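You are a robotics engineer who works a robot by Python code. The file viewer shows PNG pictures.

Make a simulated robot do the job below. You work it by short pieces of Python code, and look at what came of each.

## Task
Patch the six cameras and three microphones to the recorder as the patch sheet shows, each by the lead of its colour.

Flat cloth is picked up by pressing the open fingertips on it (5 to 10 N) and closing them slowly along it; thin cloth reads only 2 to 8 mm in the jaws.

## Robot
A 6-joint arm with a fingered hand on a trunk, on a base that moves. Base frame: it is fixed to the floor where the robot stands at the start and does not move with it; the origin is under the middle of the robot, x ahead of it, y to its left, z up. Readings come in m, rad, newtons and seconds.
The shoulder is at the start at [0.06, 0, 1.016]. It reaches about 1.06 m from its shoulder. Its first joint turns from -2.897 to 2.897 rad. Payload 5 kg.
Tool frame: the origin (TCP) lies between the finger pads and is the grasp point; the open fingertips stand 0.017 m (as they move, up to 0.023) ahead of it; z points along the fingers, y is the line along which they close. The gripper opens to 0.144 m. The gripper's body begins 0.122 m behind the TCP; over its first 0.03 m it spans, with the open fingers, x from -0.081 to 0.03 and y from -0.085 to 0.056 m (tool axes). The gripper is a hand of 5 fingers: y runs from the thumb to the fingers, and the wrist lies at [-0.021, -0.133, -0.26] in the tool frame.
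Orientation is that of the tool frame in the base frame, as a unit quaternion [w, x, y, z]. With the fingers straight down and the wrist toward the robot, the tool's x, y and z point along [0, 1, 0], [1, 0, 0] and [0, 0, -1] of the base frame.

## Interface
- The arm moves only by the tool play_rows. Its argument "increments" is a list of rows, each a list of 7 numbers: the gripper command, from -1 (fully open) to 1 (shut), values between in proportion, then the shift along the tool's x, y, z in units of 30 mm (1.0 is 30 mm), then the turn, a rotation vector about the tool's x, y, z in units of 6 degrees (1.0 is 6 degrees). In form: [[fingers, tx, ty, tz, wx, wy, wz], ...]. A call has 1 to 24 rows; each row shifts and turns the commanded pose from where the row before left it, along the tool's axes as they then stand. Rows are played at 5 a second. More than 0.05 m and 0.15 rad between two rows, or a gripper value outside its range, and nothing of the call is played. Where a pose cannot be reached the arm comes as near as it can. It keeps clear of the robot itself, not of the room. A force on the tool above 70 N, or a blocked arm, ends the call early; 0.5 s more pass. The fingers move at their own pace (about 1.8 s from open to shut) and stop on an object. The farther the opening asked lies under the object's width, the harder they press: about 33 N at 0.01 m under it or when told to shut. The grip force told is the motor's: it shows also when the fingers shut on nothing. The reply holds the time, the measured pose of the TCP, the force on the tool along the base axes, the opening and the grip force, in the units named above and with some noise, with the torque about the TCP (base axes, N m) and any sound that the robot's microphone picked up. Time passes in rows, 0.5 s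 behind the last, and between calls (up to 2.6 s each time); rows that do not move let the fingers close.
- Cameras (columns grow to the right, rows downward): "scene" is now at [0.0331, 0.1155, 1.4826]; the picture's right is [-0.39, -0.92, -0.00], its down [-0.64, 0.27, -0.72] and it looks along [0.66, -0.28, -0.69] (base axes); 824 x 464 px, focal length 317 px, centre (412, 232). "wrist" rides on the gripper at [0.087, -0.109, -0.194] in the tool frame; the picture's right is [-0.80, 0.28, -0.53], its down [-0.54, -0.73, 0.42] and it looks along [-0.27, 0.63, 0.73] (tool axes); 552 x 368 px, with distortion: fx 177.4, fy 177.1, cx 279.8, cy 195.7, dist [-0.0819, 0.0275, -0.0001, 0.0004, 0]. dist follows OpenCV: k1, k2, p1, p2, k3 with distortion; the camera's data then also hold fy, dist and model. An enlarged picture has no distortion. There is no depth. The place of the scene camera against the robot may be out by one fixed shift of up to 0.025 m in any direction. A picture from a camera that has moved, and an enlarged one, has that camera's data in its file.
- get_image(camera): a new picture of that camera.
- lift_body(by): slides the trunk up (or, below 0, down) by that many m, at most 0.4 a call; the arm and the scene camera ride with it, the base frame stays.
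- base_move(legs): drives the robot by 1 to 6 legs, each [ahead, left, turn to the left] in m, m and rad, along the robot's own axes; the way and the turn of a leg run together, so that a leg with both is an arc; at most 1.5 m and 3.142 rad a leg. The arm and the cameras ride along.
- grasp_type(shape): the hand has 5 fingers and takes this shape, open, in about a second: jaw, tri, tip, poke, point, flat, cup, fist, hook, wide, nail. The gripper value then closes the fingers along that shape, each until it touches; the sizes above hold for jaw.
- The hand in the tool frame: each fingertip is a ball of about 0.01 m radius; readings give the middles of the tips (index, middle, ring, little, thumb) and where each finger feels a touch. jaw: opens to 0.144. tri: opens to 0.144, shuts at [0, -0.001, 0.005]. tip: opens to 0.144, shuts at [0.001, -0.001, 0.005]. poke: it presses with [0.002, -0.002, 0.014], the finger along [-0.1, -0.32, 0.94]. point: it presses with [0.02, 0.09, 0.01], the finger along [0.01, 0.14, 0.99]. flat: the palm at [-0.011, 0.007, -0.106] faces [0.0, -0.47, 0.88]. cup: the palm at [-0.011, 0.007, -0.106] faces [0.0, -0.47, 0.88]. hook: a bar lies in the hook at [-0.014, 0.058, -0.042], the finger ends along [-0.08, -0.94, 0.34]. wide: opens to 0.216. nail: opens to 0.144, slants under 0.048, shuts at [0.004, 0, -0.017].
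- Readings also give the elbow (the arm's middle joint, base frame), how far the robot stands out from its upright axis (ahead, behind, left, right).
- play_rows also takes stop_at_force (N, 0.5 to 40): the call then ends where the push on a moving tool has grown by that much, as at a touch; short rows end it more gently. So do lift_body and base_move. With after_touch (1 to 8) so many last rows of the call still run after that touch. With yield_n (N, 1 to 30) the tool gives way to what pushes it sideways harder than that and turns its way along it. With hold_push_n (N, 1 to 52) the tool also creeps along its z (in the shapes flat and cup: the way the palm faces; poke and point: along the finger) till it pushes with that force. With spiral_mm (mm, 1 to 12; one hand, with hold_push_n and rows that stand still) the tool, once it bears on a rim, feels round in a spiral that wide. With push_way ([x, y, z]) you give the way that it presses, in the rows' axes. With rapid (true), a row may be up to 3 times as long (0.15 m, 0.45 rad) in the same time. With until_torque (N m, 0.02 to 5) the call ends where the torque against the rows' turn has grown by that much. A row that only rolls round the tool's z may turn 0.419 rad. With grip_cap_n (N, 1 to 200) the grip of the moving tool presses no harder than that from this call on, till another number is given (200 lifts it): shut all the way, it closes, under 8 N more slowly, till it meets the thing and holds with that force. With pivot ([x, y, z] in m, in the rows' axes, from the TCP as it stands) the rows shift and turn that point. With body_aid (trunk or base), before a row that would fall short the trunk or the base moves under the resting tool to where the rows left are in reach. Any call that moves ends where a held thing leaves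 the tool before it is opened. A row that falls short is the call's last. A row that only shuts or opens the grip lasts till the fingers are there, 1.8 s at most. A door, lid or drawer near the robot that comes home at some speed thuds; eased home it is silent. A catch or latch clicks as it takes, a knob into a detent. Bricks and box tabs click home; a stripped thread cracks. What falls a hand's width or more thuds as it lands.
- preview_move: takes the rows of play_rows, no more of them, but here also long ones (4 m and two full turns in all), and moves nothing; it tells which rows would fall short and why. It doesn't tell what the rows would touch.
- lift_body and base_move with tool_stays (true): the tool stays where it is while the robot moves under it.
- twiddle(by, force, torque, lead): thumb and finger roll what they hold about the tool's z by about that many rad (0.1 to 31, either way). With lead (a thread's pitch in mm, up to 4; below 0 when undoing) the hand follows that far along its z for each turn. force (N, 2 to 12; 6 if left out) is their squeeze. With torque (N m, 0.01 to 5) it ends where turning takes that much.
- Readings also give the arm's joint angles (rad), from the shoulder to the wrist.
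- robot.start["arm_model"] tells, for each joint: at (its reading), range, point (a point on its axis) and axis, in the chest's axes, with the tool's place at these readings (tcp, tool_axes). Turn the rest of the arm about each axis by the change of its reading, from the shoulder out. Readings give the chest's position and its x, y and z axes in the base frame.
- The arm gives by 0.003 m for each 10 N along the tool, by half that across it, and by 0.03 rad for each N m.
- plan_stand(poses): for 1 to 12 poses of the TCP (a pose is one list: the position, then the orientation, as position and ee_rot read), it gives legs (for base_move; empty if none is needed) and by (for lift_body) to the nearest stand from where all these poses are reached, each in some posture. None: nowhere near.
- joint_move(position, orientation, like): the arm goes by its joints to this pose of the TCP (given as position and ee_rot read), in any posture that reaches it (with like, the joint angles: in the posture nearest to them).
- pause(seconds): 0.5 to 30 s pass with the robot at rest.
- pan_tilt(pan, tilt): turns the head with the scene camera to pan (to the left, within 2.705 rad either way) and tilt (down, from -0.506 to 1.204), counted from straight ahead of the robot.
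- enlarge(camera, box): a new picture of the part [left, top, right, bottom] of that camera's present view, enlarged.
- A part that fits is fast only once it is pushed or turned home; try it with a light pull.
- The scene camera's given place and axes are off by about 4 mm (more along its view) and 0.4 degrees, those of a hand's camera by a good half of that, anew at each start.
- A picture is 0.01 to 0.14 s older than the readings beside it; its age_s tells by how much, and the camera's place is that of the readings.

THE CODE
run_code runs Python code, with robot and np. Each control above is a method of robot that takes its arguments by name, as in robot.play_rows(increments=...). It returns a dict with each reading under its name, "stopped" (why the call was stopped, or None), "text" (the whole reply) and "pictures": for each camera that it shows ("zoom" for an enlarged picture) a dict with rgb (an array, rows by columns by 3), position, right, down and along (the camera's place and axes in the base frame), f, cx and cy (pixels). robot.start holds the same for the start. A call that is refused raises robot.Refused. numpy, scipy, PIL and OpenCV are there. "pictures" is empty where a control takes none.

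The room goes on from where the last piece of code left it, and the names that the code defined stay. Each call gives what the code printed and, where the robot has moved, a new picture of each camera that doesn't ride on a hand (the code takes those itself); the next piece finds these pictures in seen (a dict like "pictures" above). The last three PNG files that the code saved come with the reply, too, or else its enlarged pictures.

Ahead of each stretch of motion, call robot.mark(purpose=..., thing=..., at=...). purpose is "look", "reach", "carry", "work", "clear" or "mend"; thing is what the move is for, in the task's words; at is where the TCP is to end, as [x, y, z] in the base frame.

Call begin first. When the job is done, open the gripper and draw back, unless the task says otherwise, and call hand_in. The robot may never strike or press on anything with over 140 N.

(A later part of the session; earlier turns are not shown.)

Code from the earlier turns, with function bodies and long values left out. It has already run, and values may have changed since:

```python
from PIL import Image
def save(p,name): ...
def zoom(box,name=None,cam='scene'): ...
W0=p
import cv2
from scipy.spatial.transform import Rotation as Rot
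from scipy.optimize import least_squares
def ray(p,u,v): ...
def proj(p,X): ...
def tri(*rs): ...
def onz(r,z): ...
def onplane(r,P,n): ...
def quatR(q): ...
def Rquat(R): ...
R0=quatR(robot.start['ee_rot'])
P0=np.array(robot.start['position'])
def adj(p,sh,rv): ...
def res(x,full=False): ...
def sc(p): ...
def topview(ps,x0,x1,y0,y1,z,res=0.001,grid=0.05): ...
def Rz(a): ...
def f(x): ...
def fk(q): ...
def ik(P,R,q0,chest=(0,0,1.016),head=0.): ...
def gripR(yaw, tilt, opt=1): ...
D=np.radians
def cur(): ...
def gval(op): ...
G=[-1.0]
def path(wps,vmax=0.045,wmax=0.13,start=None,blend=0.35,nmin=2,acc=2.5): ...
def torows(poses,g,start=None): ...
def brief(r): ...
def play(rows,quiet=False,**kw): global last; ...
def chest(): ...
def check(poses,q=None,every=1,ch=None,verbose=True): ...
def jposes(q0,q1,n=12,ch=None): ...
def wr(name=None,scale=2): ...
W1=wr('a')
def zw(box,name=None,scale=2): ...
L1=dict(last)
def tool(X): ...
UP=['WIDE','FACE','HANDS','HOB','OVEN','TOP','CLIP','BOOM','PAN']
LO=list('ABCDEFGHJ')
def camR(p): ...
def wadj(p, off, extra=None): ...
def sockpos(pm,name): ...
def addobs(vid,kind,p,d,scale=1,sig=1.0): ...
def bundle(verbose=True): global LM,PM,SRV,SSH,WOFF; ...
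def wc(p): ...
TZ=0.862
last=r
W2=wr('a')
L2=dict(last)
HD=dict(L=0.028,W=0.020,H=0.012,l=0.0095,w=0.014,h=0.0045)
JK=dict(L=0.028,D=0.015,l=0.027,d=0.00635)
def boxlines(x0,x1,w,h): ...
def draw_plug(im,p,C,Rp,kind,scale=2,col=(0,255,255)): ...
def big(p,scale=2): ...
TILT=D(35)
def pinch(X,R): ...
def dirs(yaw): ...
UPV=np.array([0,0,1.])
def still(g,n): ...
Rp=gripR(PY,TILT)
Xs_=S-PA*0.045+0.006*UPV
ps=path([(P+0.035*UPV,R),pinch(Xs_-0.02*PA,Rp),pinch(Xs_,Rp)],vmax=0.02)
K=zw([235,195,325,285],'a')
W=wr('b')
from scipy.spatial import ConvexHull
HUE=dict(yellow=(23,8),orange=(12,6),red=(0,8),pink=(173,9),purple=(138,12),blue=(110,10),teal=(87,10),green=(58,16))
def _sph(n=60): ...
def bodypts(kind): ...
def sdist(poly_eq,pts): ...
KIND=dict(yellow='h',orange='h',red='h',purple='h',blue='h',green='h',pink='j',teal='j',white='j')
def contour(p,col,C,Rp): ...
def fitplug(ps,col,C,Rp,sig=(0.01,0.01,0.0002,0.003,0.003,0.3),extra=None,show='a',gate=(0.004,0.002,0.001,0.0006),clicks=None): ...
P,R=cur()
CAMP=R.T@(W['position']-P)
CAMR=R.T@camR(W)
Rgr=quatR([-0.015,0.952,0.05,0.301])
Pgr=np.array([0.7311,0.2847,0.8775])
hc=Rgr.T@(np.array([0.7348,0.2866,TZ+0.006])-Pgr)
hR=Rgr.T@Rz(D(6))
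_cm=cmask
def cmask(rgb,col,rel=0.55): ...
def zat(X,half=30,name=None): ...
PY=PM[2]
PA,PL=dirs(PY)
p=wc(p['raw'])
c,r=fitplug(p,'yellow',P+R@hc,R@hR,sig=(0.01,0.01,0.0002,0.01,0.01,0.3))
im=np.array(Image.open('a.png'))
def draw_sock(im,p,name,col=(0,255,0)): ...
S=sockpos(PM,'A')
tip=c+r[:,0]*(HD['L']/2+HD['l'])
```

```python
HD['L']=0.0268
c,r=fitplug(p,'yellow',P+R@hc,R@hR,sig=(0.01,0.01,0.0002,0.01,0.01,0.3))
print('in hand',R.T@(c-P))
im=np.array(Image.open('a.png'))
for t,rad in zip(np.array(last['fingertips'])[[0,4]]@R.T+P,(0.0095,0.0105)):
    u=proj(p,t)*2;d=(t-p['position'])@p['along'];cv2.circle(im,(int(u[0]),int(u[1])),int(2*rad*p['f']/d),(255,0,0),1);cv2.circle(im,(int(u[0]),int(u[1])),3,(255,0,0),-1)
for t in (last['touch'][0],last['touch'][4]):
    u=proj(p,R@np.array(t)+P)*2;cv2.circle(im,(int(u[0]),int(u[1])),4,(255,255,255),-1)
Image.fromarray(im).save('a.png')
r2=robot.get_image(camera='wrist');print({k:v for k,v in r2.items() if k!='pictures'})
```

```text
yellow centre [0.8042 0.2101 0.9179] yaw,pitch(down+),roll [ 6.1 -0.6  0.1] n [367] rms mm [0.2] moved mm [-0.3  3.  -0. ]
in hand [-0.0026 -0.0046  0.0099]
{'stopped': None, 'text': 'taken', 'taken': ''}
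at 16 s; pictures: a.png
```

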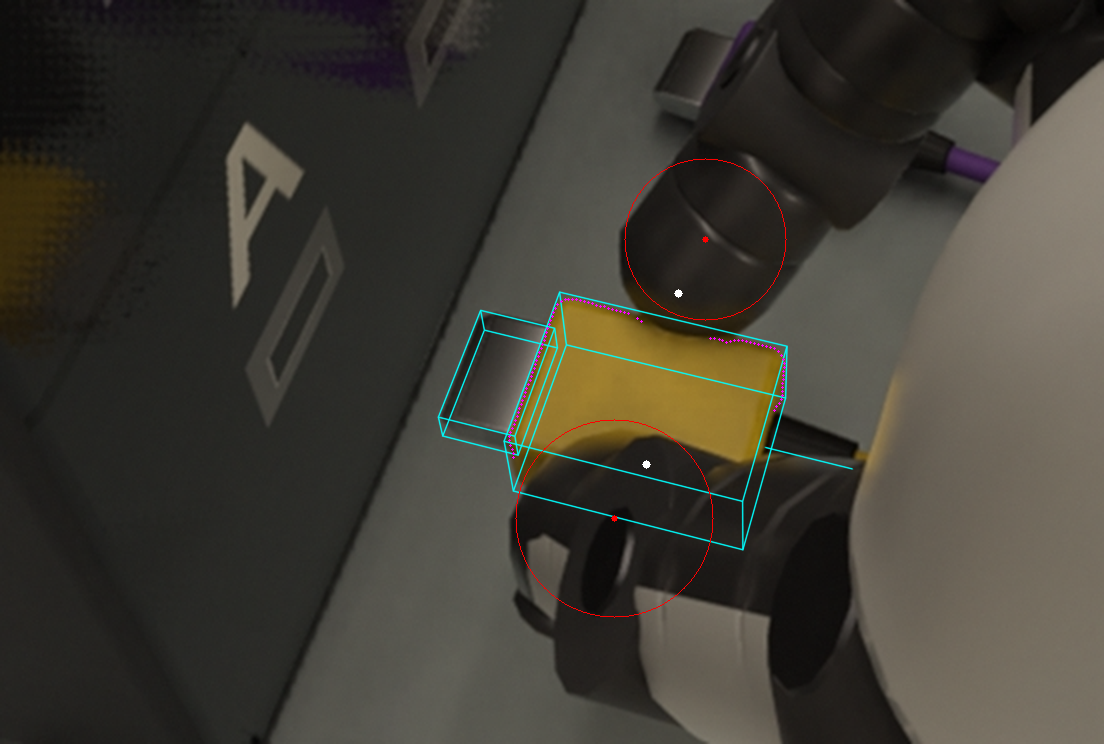

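```python
HC,HR=R.T@(c-P),R.T@r;COL='yellow'
def tiplen(): return HD['L']/2+HD['l'] if KIND[COL]=='h' else JK['L']/2+JK['l']
def plugpose(name,depth,dy=0,dz=0):
    Rt=Rz(PY)@HR.T;C=sockpos(PM,name)+PA*(depth-tiplen())+PL*dy+UPV*dz
    return C-Rt@HC,Rt
def tipoff(name):
    P,R=cur();t=P+R@(HC+HR[:,0]*tiplen());return np.array([PA,PL,UPV])@(t-sockpos(PM,name))*1000
def look(name,refit=False,sig=(0.003,0.003,0.0002,0.01,0.01,0.2)):
    P,R=cur();c,r=P+R@HC,R@HR
    p=zat(c+r[:,0]*0.012)
    if refit: c,r=fitplug(p,COL,c,r,sig=sig,show=None,gate=(0.002,0.001,0.0006))
    im=big(p);Image.fromarray(im).save('b.png');draw_plug(im,p,c,r,KIND[COL]);draw_sock(im,p,name);Image.fromarray(im).save('a.png')
    print('tip-socket mm',np.array([PA,PL,UPV])@(c+r[:,0]*tiplen()-sockpos(PM,name))*1000)
    return p,c,r
robot.mark(purpose='carry',thing='yellow plug to input A',at=list(map(float,plugpose('A',0.009)[0])))
ps=path([plugpose('A',-0.003,0.0005)],vmax=0.008)
r=play(torows(ps,1)+still(1,1));print(tipoff('A'))
p,c,r=look('A',True)
```

```text
t 17.7 | position [0.821, 0.2056, 0.9247] | ee_rot [-0.009, 0.954, 0.033, 0.297] | ft_force [0.3, 0.4, -0.1] | ft_torque [-0.01, 0.01, -0.03] | opening 0.0163 | finger_force 6.8 | joint angles [-0.508, 0.768, 0.0, 1.18, -1.323, 1.388, 2.196]
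   > touch: [[0.0, 0.0089, 0.0074], -, -, -, [-0.002, -0.011, 0.007]]
   > joints allow a turn about the tool's z of: [0.873, -1.571]
   tips [0.0006, 0.0159, 0.0044] [0.0003, -0.0199, 0.0033] stopped: None
[-2.7471  1.6203 -0.5369]
yellow centre [0.8262 0.2094 0.9151] yaw,pitch(down+),roll [ 5.4 -0.6 -0.3] n [416] rms mm [0.25] moved mm [ 1.9 -1.2  0. ]
tip-socket mm [-0.847   0.5804 -0.3549]
at 18 s; pictures: scene, b.png, a.png
```

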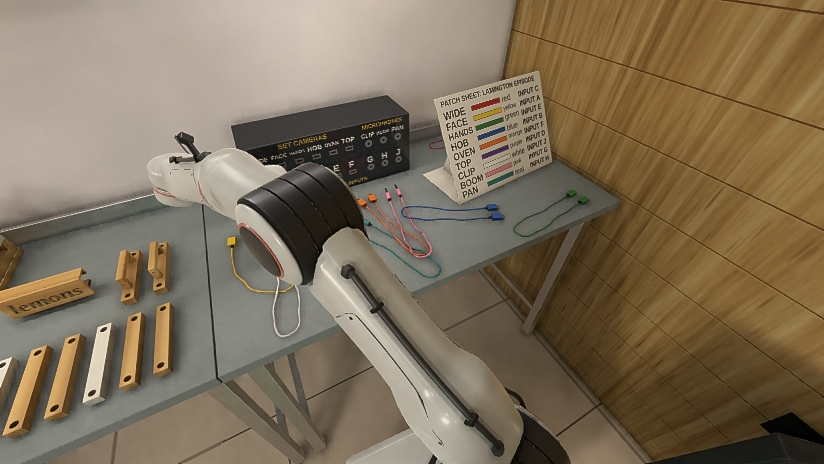

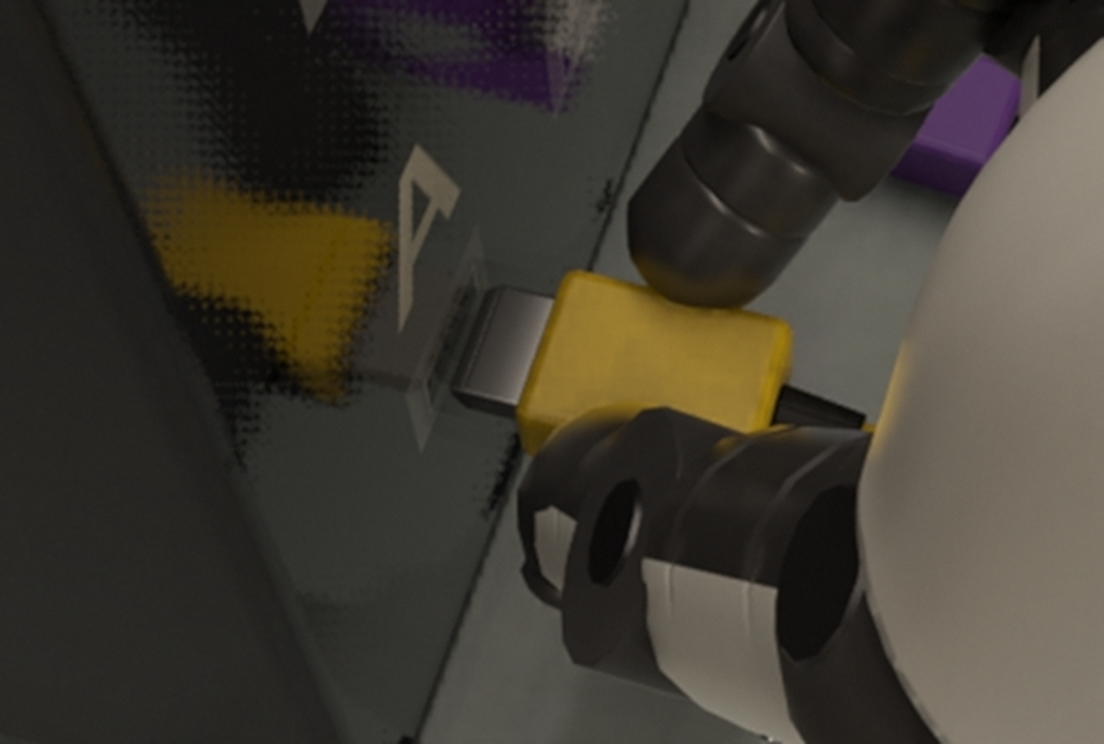

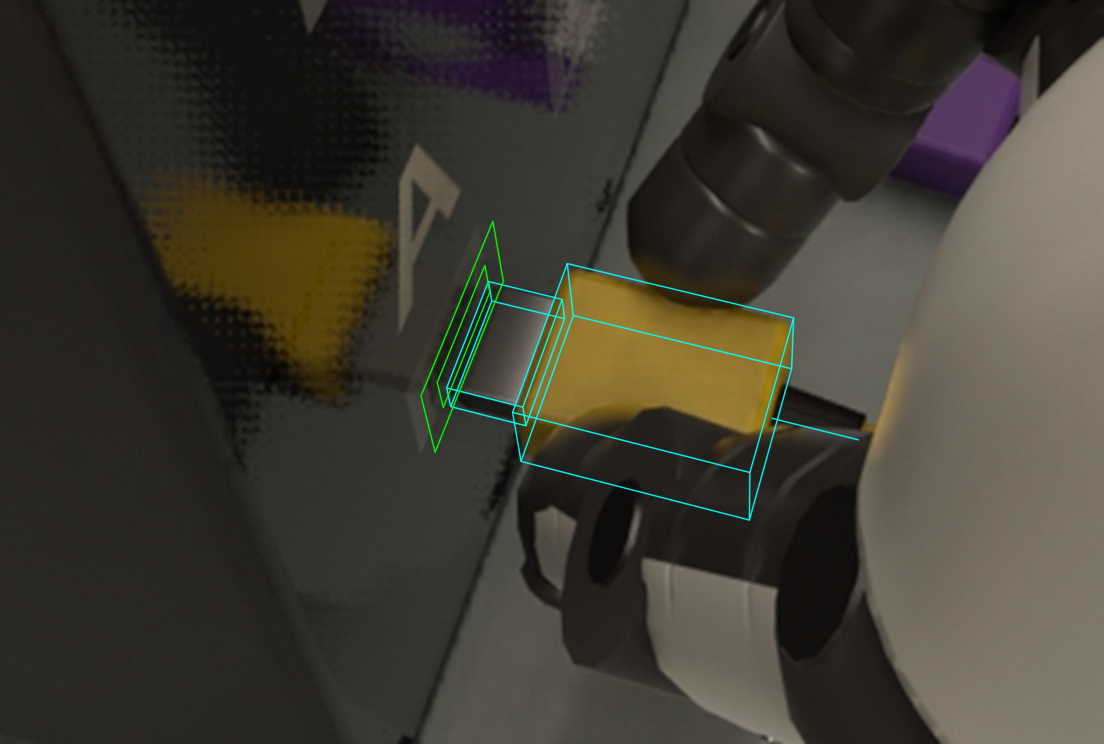

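```python
def camrel(W):
    P,R=cur();return R.T@(W['position']-P),np.degrees(Rot.from_matrix(CAMR.T@R.T@camR(W)).as_rotvec())
print('start',R0.T@(W0['position']-P0),np.degrees(Rot.from_matrix(CAMR.T@R0.T@camR(W0)).as_rotvec()))
for L,Wx in((L1,W1),(L2,W2)):
    Rr=quatR(L['ee_rot']);print(Rr.T@(Wx['position']-L['position']),np.degrees(Rot.from_matrix(CAMR.T@Rr.T@camR(Wx)).as_rotvec()))
print(camrel(p['raw']),p['raw']['position'])
for i in range(2):
    W=wr();print(camrel(W),W['position'])
for i in range(2):
    last=robot.pause(seconds=0.5);print(last['position'],last['ee_rot'],last['joint angles'],last['chest position']);W=wr();print(camrel(W),W['position'])
```

```text
start [ 0.0862 -0.1087 -0.1943] [-0.1272 -0.2372  0.1288]
[ 0.0856 -0.1091 -0.1949] [-0.1195 -0.1387 -0.0182]
[ 0.0869 -0.1091 -0.1947] [ 0.0943 -0.0257  0.1985]
(array([ 0.0867, -0.1094, -0.1939]), array([-0.1292, -0.0986, -0.1306])) [0.7749 0.3126 1.1333]
(array([ 0.0867, -0.1094, -0.1939]), array([-0.1292, -0.0986, -0.1306])) [0.7749 0.3126 1.1333]
(array([ 0.0867, -0.1094, -0.1939]), array([-0.1292, -0.0986, -0.1306])) [0.7749 0.3126 1.1333]
[0.821, 0.2058, 0.9248] [-0.011, 0.954, 0.035, 0.298] [-0.508, 0.766, 0.0, 1.183, -1.323, 1.386, 2.199] [0.0015, 0.0019, 1.0158]
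(array([ 0.0878, -0.1095, -0.1944]), array([0.0314, 0.0469, 0.1627])) [0.7746 0.3122 1.1346]
[0.8213, 0.2056, 0.9249] [-0.008, 0.954, 0.031, 0.297] [-0.51, 0.773, 0.0, 1.173, -1.325, 1.396, 2.196] [0.0015, 0.0018, 1.0158]
(array([ 0.0871, -0.1082, -0.1942]), array([-0.0661, -0.0075,  0.1994])) [0.7759 0.3118 1.1339]
at 19 s; pictures: scene
```

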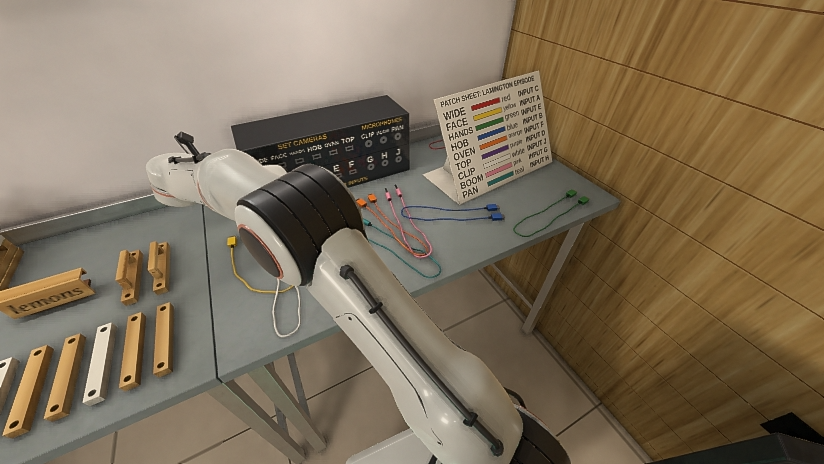

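```python
SAMP=[(robot.start,W0),(L1,W1),(L2,W2),(last,W)]
for i in range(5):
    last=robot.pause(seconds=0.5);SAMP.append((last,wr()))
tc=[];rr=[]
for L,Wx in SAMP:
    C=camR(Wx);t=C.T@(np.array(L['position'])-Wx['position']);Rr=quatR(L['ee_rot']);tc.append(t);rr.append(Rr.T@C)
    print(t,np.degrees(Rot.from_matrix(CAMR.T@Rr.T@C).as_rotvec()).round(2),L['position'],L['ee_rot'],np.round(Rquat(C@CAMR.T),4),Wx['position'])
```

```text
[-0.0035  0.05    0.2334] [-0.13 -0.24  0.13] [0.297, -0.3964, 1.2271] [0.001, 0.708, 0.707, 0.0] [-0.0015  0.708   0.7062  0.0001] [ 0.1881 -0.3098  1.4211]
[-0.0047  0.0496  0.2339] [-0.12 -0.14 -0.02] [0.6265, -0.0659, 1.0197] [-0.2, 0.957, 0.18, -0.108] [-0.2016  0.9568  0.1798 -0.1078] [ 0.726  -0.0064  1.2289]
[-0.0038  0.0512  0.234 ] [ 0.09 -0.03  0.2 ] [0.7131, 0.2883, 0.9365] [-0.011, 0.966, 0.026, 0.255] [-0.0103  0.9661  0.025   0.2566] [0.6866 0.3944 1.1496]
[-0.0038  0.0511  0.2332] [-0.07 -0.01  0.2 ] [0.8213, 0.2056, 0.9249] [-0.008, 0.954, 0.031, 0.297] [-0.0085  0.9541  0.0295  0.298 ] [0.7759 0.3118 1.1339]
[-0.0039  0.0507  0.2341] [-0.05  0.06  0.21] [0.8208, 0.206, 0.9247] [-0.008, 0.954, 0.031, 0.297] [-0.0081  0.9542  0.0292  0.2977] [0.7752 0.3131 1.1341]
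[-0.0039  0.0507  0.2341] [-0.05  0.06  0.2 ] [0.8208, 0.2059, 0.9247] [-0.008, 0.954, 0.031, 0.297] [-0.0081  0.9542  0.0292  0.2977] [0.7752 0.313  1.1341]
[-0.004   0.0507  0.2341] [-0.05  0.06  0.21] [0.8208, 0.2059, 0.9247] [-0.008, 0.954, 0.031, 0.297] [-0.0081  0.9542  0.0292  0.2977] [0.7752 0.313  1.1341]
[-0.0039  0.0507  0.2341] [-0.05  0.06  0.2 ] [0.8208, 0.2059, 0.9247] [-0.008, 0.954, 0.031, 0.297] [-0.0081  0.9542  0.0292  0.2977] [0.7752 0.313  1.1341]
[-0.0039  0.0507  0.2341] [-0.05  0.06  0.2 ] [0.8208, 0.2059, 0.9247] [-0.008, 0.954, 0.031, 0.297] [-0.0081  0.9542  0.0292  0.2977] [0.7752 0.313  1.1341]
at 21 s; pictures: scene
```

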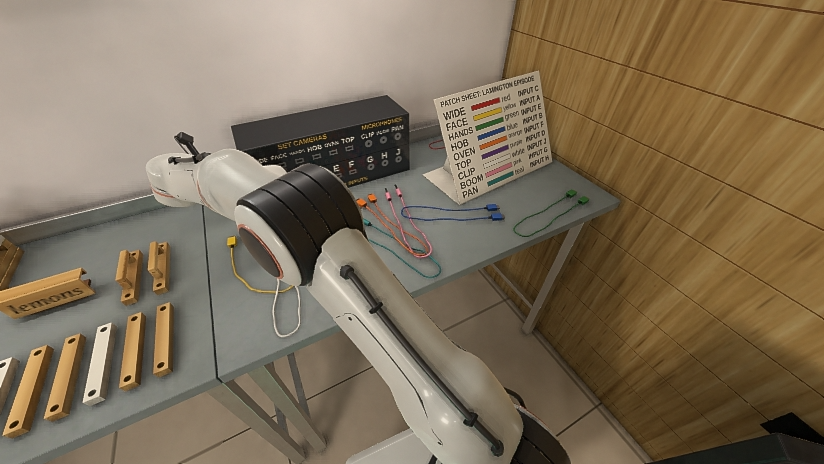

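```python
CAMR=Rot.from_matrix(np.array(rr[:5])).mean().as_matrix();CAMP=-CAMR@np.mean(tc[:5],0);print(CAMP)
CAMP=(CAMP+np.array([0.087,-0.109,-0.194]))/2
FUSED=[None,None]
def fuse(raw):
    P,R=np.array(last['position'],float),quatR(last['ee_rot'])
    Rc=camR(raw)@CAMR.T;Pc=raw['position']-Rc@CAMP
    if np.linalg.norm(Pc-P)>0.003: print('  (camera and reading differ by mm',((Pc-P)*1000).round(1),')')
    Rf=Rot.from_matrix(np.array([R,Rc])).mean().as_matrix();Pf=(P+Pc)/2
    FUSED[:]=[last,(Pf,Rf)]
    q=dict(raw);q['position']=Pf+Rf@CAMP;q['right'],q['down'],q['along']=(Rf@CAMR).T
    return q
def cur():
    if FUSED[0] is last: return FUSED[1]
    return np.array(last['position'],float),quatR(last['ee_rot'])
def zat(X,half=30,name=None):
    W=dict(W0);P,R=cur();W['position']=P+R@CAMP;W['right'],W['down'],W['along']=(R@CAMR).T
    u,v=proj(wc(W),X);hw=half*1.5
    u=np.clip(u,hw,552-hw);v=np.clip(v,half,368-half)
    raw=fuse(zw([u-hw,v-half,u+hw,v+half],name));q=wc(raw);q['raw']=raw;return q
def shift(v,n,g=None):
    P,R=cur();d=R.T@np.array(v)/n/0.03
    return [[float(G[0] if g is None else g)]+[float(x) for x in d]+[0,0,0] for _ in range(n)]
p=zat(S);p,c,r=look('A',True);P,R=cur();HC,HR=R.T@(c-P),R.T@r;print(HC)
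robot.mark(purpose='work',thing='push yellow plug into input A',at=list(map(float,plugpose('A',0.009)[0])))
r=play(shift(PA*0.014,10),stop_at_force=5)
print(tipoff('A'))
p,c,r=look('A',True)
```

```text
[ 0.0866 -0.1089 -0.1945]
yellow centre [0.8264 0.2086 0.9154] yaw,pitch(down+),roll [ 3.9 -0.1 -0.3] n [328] rms mm [0.23] moved mm [ 2.4 -2.2  0.1]
tip-socket mm [-0.6464 -0.7895 -0.2142]
[-0.0005 -0.0024  0.0112]
t 22.8 | position [0.8239, 0.2061, 0.9253] | ee_rot [-0.007, 0.955, 0.029, 0.296] | ft_force [-3.6, 0.7, 0.6] | ft_torque [-0.04, 0.03, -0.02] | opening 0.0158 | finger_force 10.2 | joint angles [-0.508, 0.782, 0.0, 1.157, -1.325, 1.403, 2.185]
   > touch: [[0.0, 0.0089, 0.0079], -, -, -, [-0.0017, -0.0109, 0.0072]]
   > joints allow a turn about the tool's z of: [0.873, -1.571]
   > stopped in row 4: the force on the tool changed by as much as was asked; the commanded pose now lies on the row's line, as far along as the tool got
   tips [0.002, 0.0152, 0.0056] [-0.0001, -0.0195, 0.0046] stopped: stopped in row 4: the force on the tool changed by as much as was asked; the commanded pose now lies on the row's line, as far along as the tool got
[ 2.6119 -0.978   0.062 ]
yellow centre [0.8279 0.2083 0.9158] yaw,pitch(down+),roll [ 5.4 -0.1 -0.4] n [378] rms mm [0.23] moved mm [-1.9 -0.4  0. ]
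tip-socket mm [ 0.7545 -0.6418  0.1349]
at 23 s; pictures: scene, b.png, a.png
```

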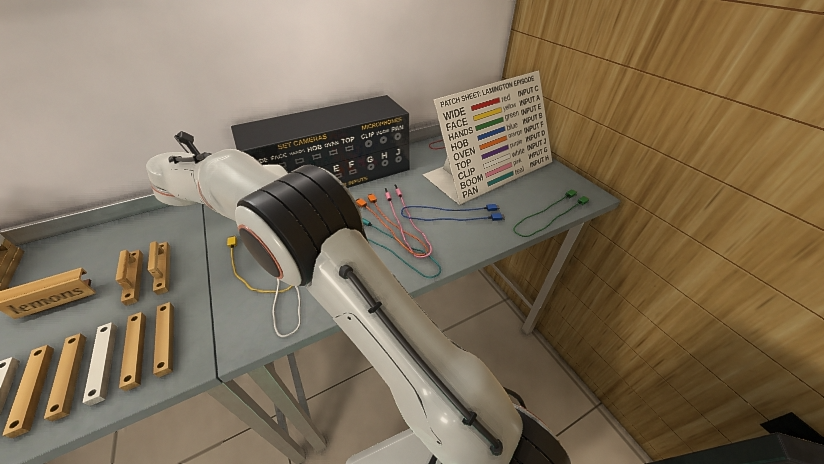

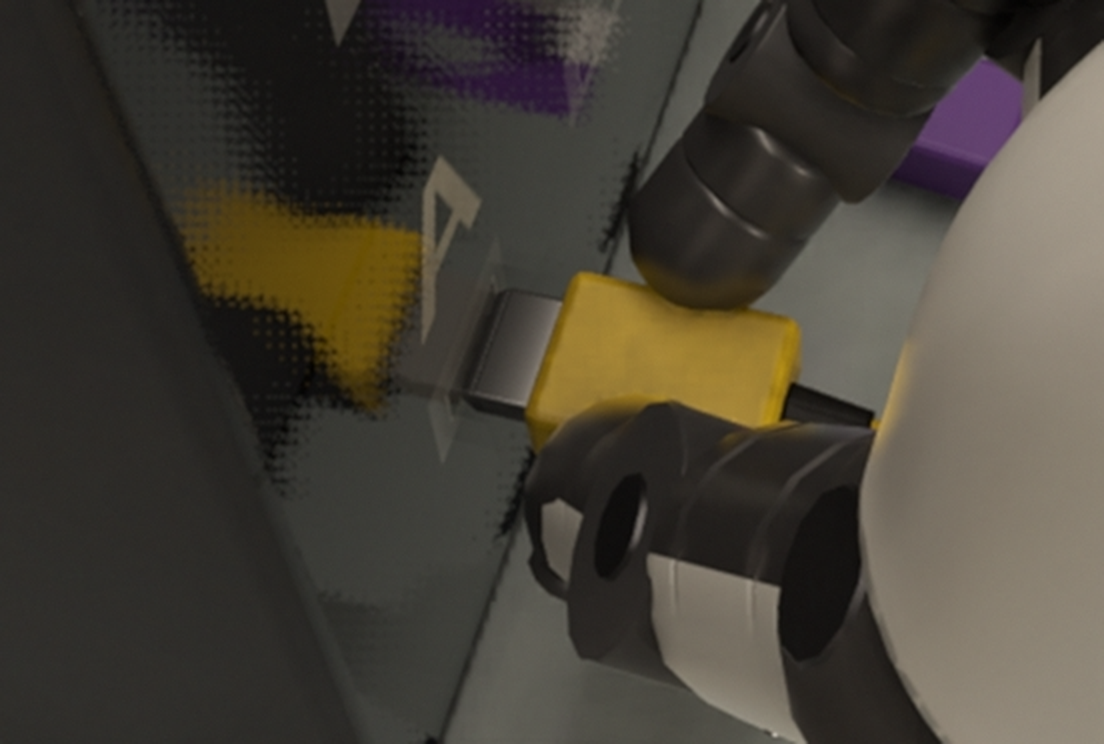

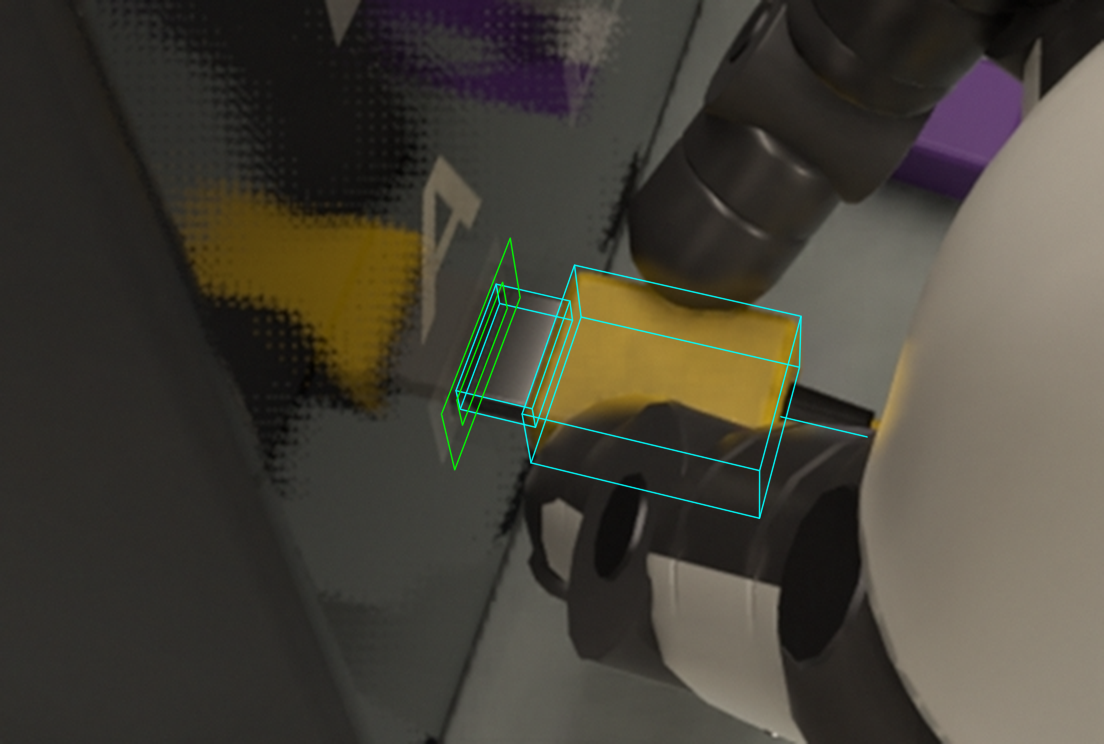

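```python
def crop(p,c,hw=70,hh=55,k=8,gam=None,name='a',n=1):
    rgb=p['rgb'].astype(np.float32)
    x0,y0=int(c[0]-hw),int(c[1]-hh);sub=rgb[max(y0,0):y0+2*hh,max(x0,0):x0+2*hw]
    lo,hi=np.percentile(sub.mean(2),[1,90]);sub=np.clip((sub-lo)/(hi-lo)*220,0,255).astype(np.uint8)
    im=np.array(Image.fromarray(sub).resize((sub.shape[1]*k,sub.shape[0]*k),Image.BICUBIC))
    if name: Image.fromarray(im).save(name+'.png')
    return im,(max(x0,0),max(y0,0))
def avgz(X,n=4,half=30):
    ps=[zat(X,half) for _ in range(n)];q=dict(ps[0]);q['rgb']=np.mean([x['rgb'] for x in ps],0).round().astype(np.uint8);return q
p=avgz(sockpos(PM,'A'),6,half=20)
print(p['f'])
im,o=crop(p,proj(p,sockpos(PM,'A')),110,90,5);print(o)
```

```text
1605.3
(168, 94)
at 23 s; pictures: a.png
```

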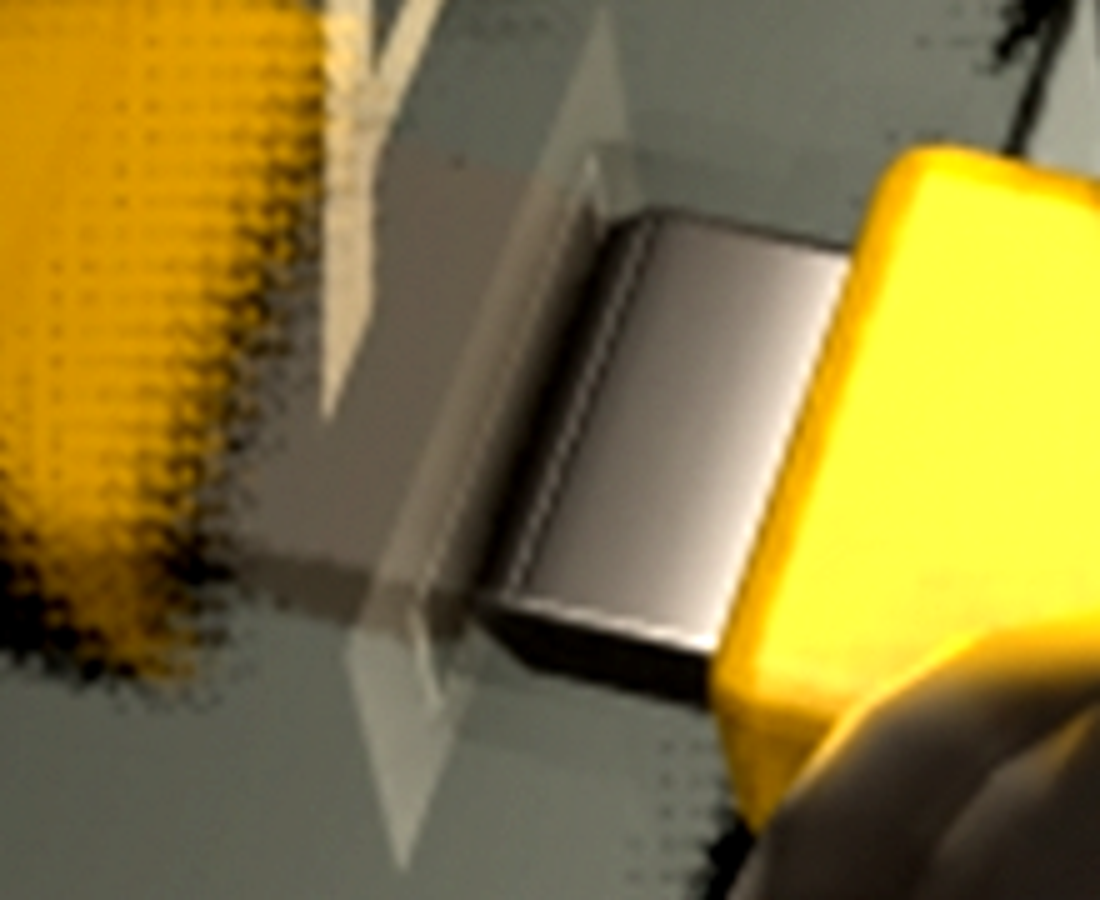

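```python
rows=shift(-PA*0.003+UPV*0.0005,1)+shift(UPV*0.0018+PL*0.0015,1)+still(1,1)
r=play(rows);print(tipoff('A'))
r=play(shift(PA*0.014,10),stop_at_force=5)
print(tipoff('A'))
p=avgz(sockpos(PM,'A'),4,half=20);im,o=crop(p,proj(p,sockpos(PM,'A')),110,90,5)
```

```text
t 23.6 | position [0.8221, 0.2069, 0.9278] | ee_rot [-0.007, 0.954, 0.031, 0.297] | ft_force [-0.3, -0.1, -0.9] | ft_torque [0.0, 0.01, 0.02] | opening 0.0159 | finger_force 6.3 | joint angles [-0.511, 0.773, 0.0, 1.166, -1.326, 1.405, 2.189]
   > touch: [[-0.0002, 0.0085, 0.0074], -, -, -, [-0.0015, -0.011, 0.0069]]
   > joints allow a turn about the tool's z of: [0.873, -1.571]
   tips [0.002, 0.0152, 0.0056] [0.0011, -0.019, 0.0036] stopped: None
[0.9035 0.0707 2.6286]
t 25.4 | position [0.8249, 0.2068, 0.9281] | ee_rot [-0.007, 0.954, 0.03, 0.297] | ft_force [-4.4, 0.4, 1.1] | ft_torque [0.03, 0.0, 0.0] | opening 0.0145 | finger_force 14.2 | joint angles [-0.508, 0.789, 0.0, 1.138, -1.323, 1.412, 2.173]
   > touch: [[-0.0009, 0.0099, 0.0075], -, -, -, [-0.0023, -0.0104, 0.007]]
   > joints allow a turn about the tool's z of: [0.873, -1.571]
   > stopped in row 6: the force on the tool changed by as much as was asked; the commanded pose now lies on the row's line, as far along as the tool got
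   tips [0.002, 0.0152, 0.0056] [0.0007, -0.0171, 0.0038] stopped: stopped in row 6: the force on the tool changed by as much as was asked; the commanded pose now lies on the row's line, as far along as the tool got
[ 3.6883 -0.3178  2.9307]
at 25 s; pictures: scene, a.png
```

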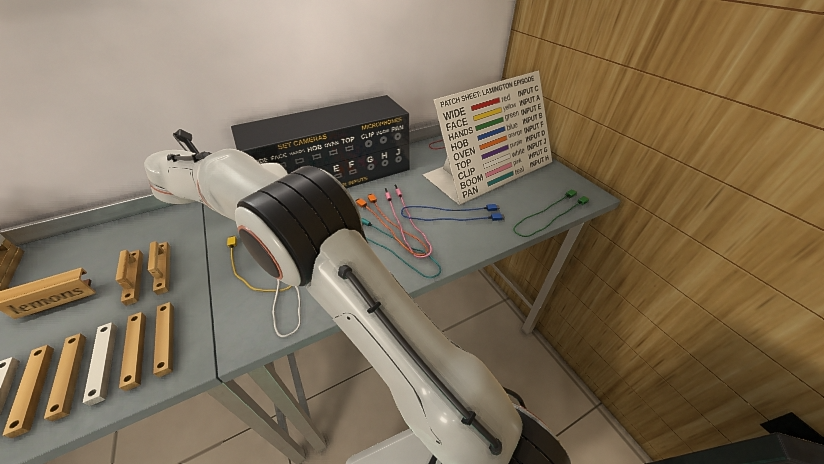

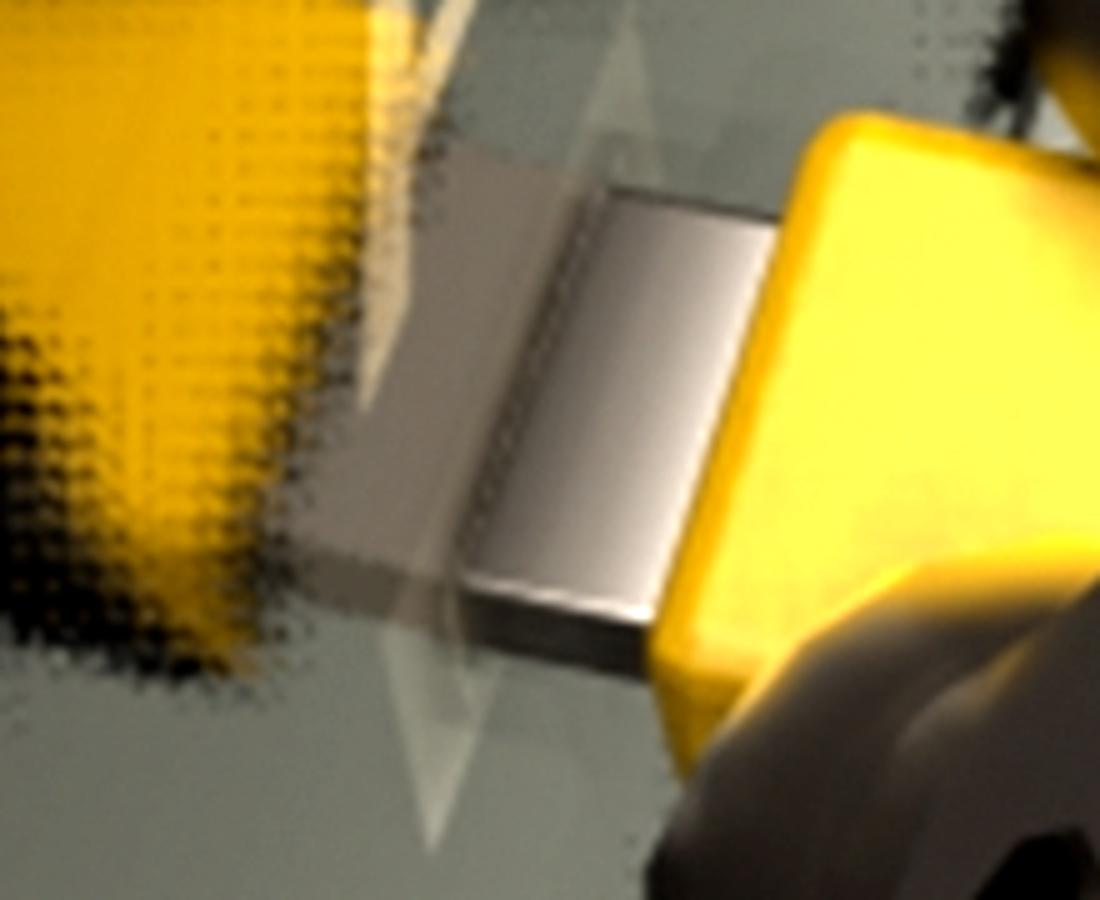

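```python
r=play(shift(PA*0.012,8),stop_at_force=9,grip_cap_n=30)
print(tipoff('A'))
p=avgz(sockpos(PM,'A')-0.01*PA,3,half=30);im,o=crop(p,proj(p,sockpos(PM,'A')-0.01*PA),140,100,4)
```

```text
t 26.3 | position [0.8286, 0.2066, 0.9266] | ee_rot [-0.007, 0.954, 0.031, 0.297] | ft_force [0.4, 0.4, 0.0] | ft_torque [-0.03, -0.02, -0.03] | opening 0.0027 | finger_force 0.0 | joint angles [-0.506, 0.794, 0.0, 1.129, -1.325, 1.41, 2.171]
   > joints allow a turn about the tool's z of: [0.698, -1.571]
   > stopped in row 3: the held thing left the tool; the commanded pose is now the measured one
   tips [0.002, 0.0107, 0.0064] [-0.0002, -0.0114, 0.0048] stopped: stopped in row 3: the held thing left the tool; the commanded pose is now the measured one
[ 7.3538 -0.786   1.4286]
at 26 s; pictures: scene, a.png
```

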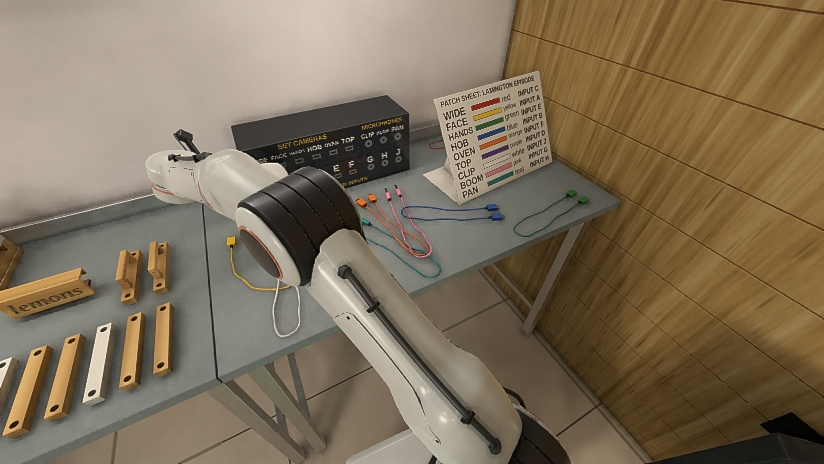

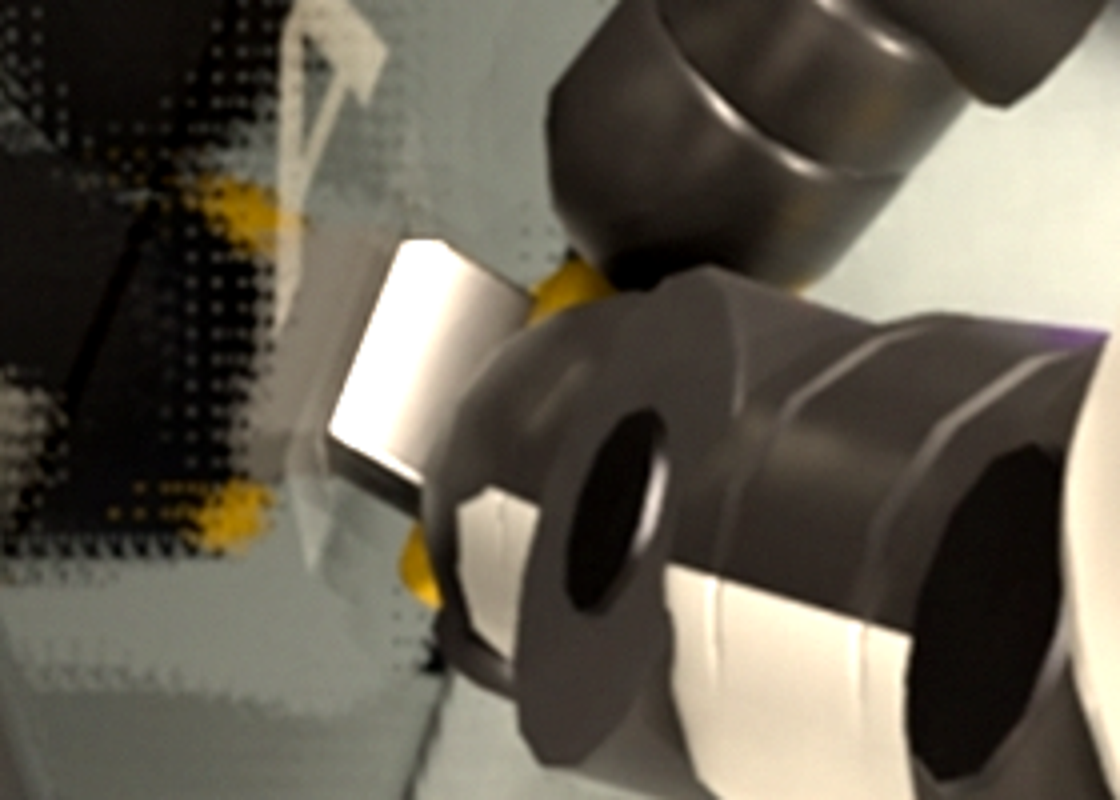

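```python
W=wr('b');p=zat(sockpos(PM,'A')-0.02*PA-0.02*UPV,45,'a')
```

```text
at 26 s; pictures: b.png, a.png
```

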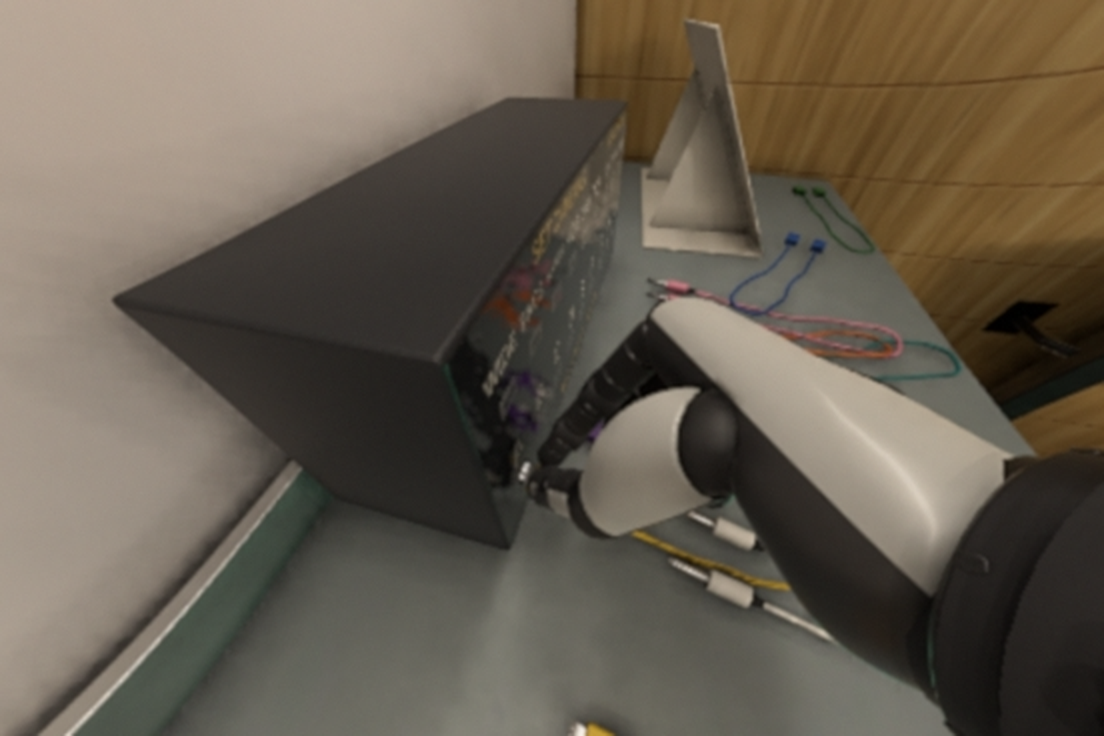

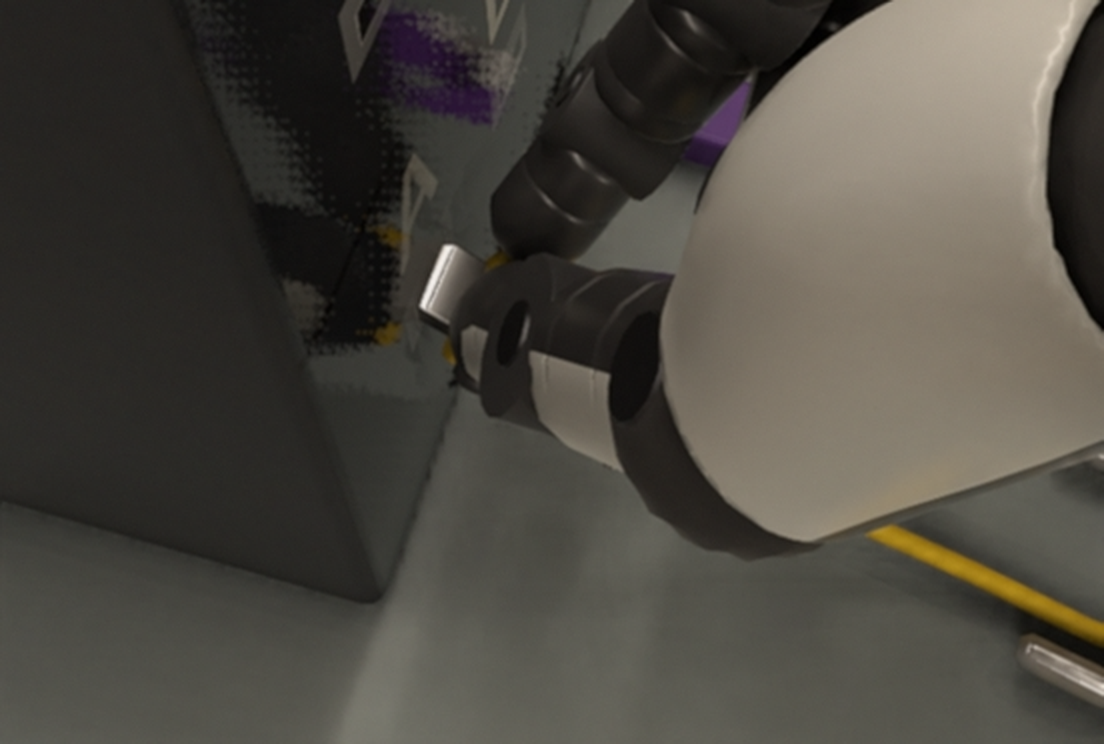

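```python
robot.mark(purpose='mend',thing='yellow plug hanging at input A',at=list(map(float,sockpos(PM,'A')-PA*0.018)))
r=play(shift(-PA*0.002,2,gval(0.032)))
p=zat(sockpos(PM,'A')-0.015*PA-0.005*UPV,30,'b')
S=sockpos(PM,'A');r0=Rz(PY)@Rot.from_rotvec([0,-D(25),0]).as_matrix();c0=S+0.002*PA-r0[:,0]*tiplen()
c,r=fitplug(p,'yellow',c0,r0,sig=(0.03,0.03,0.03,0.05,0.4,0.05),extra=lambda c,r:(c+r[:,0]*tiplen()-S-0.002*PA-0.002*UPV)/0.0007)
```

```text
t 27.1 | position [0.8263, 0.2074, 0.9284] | ee_rot [-0.007, 0.954, 0.031, 0.297] | ft_force [-0.2, 0.4, -0.8] | ft_torque [-0.03, 0.01, 0.01] | opening 0.0282 | finger_force 0.0 | joint angles [-0.508, 0.785, 0.0, 1.143, -1.325, 1.408, 2.176]
   > joints allow a turn about the tool's z of: [0.873, -1.571]
   tips [0.0018, 0.0259, 0.0062] [-0.0008, -0.0266, 0.0049] stopped: None
yellow centre [0.8316 0.2109 0.9048] yaw,pitch(down+),roll [  2.9 -32.8   2.1] n [266] rms mm [0.69] moved mm [-0.1  1.5 -1.6]
at 27 s; pictures: scene, b.png, a.png
```

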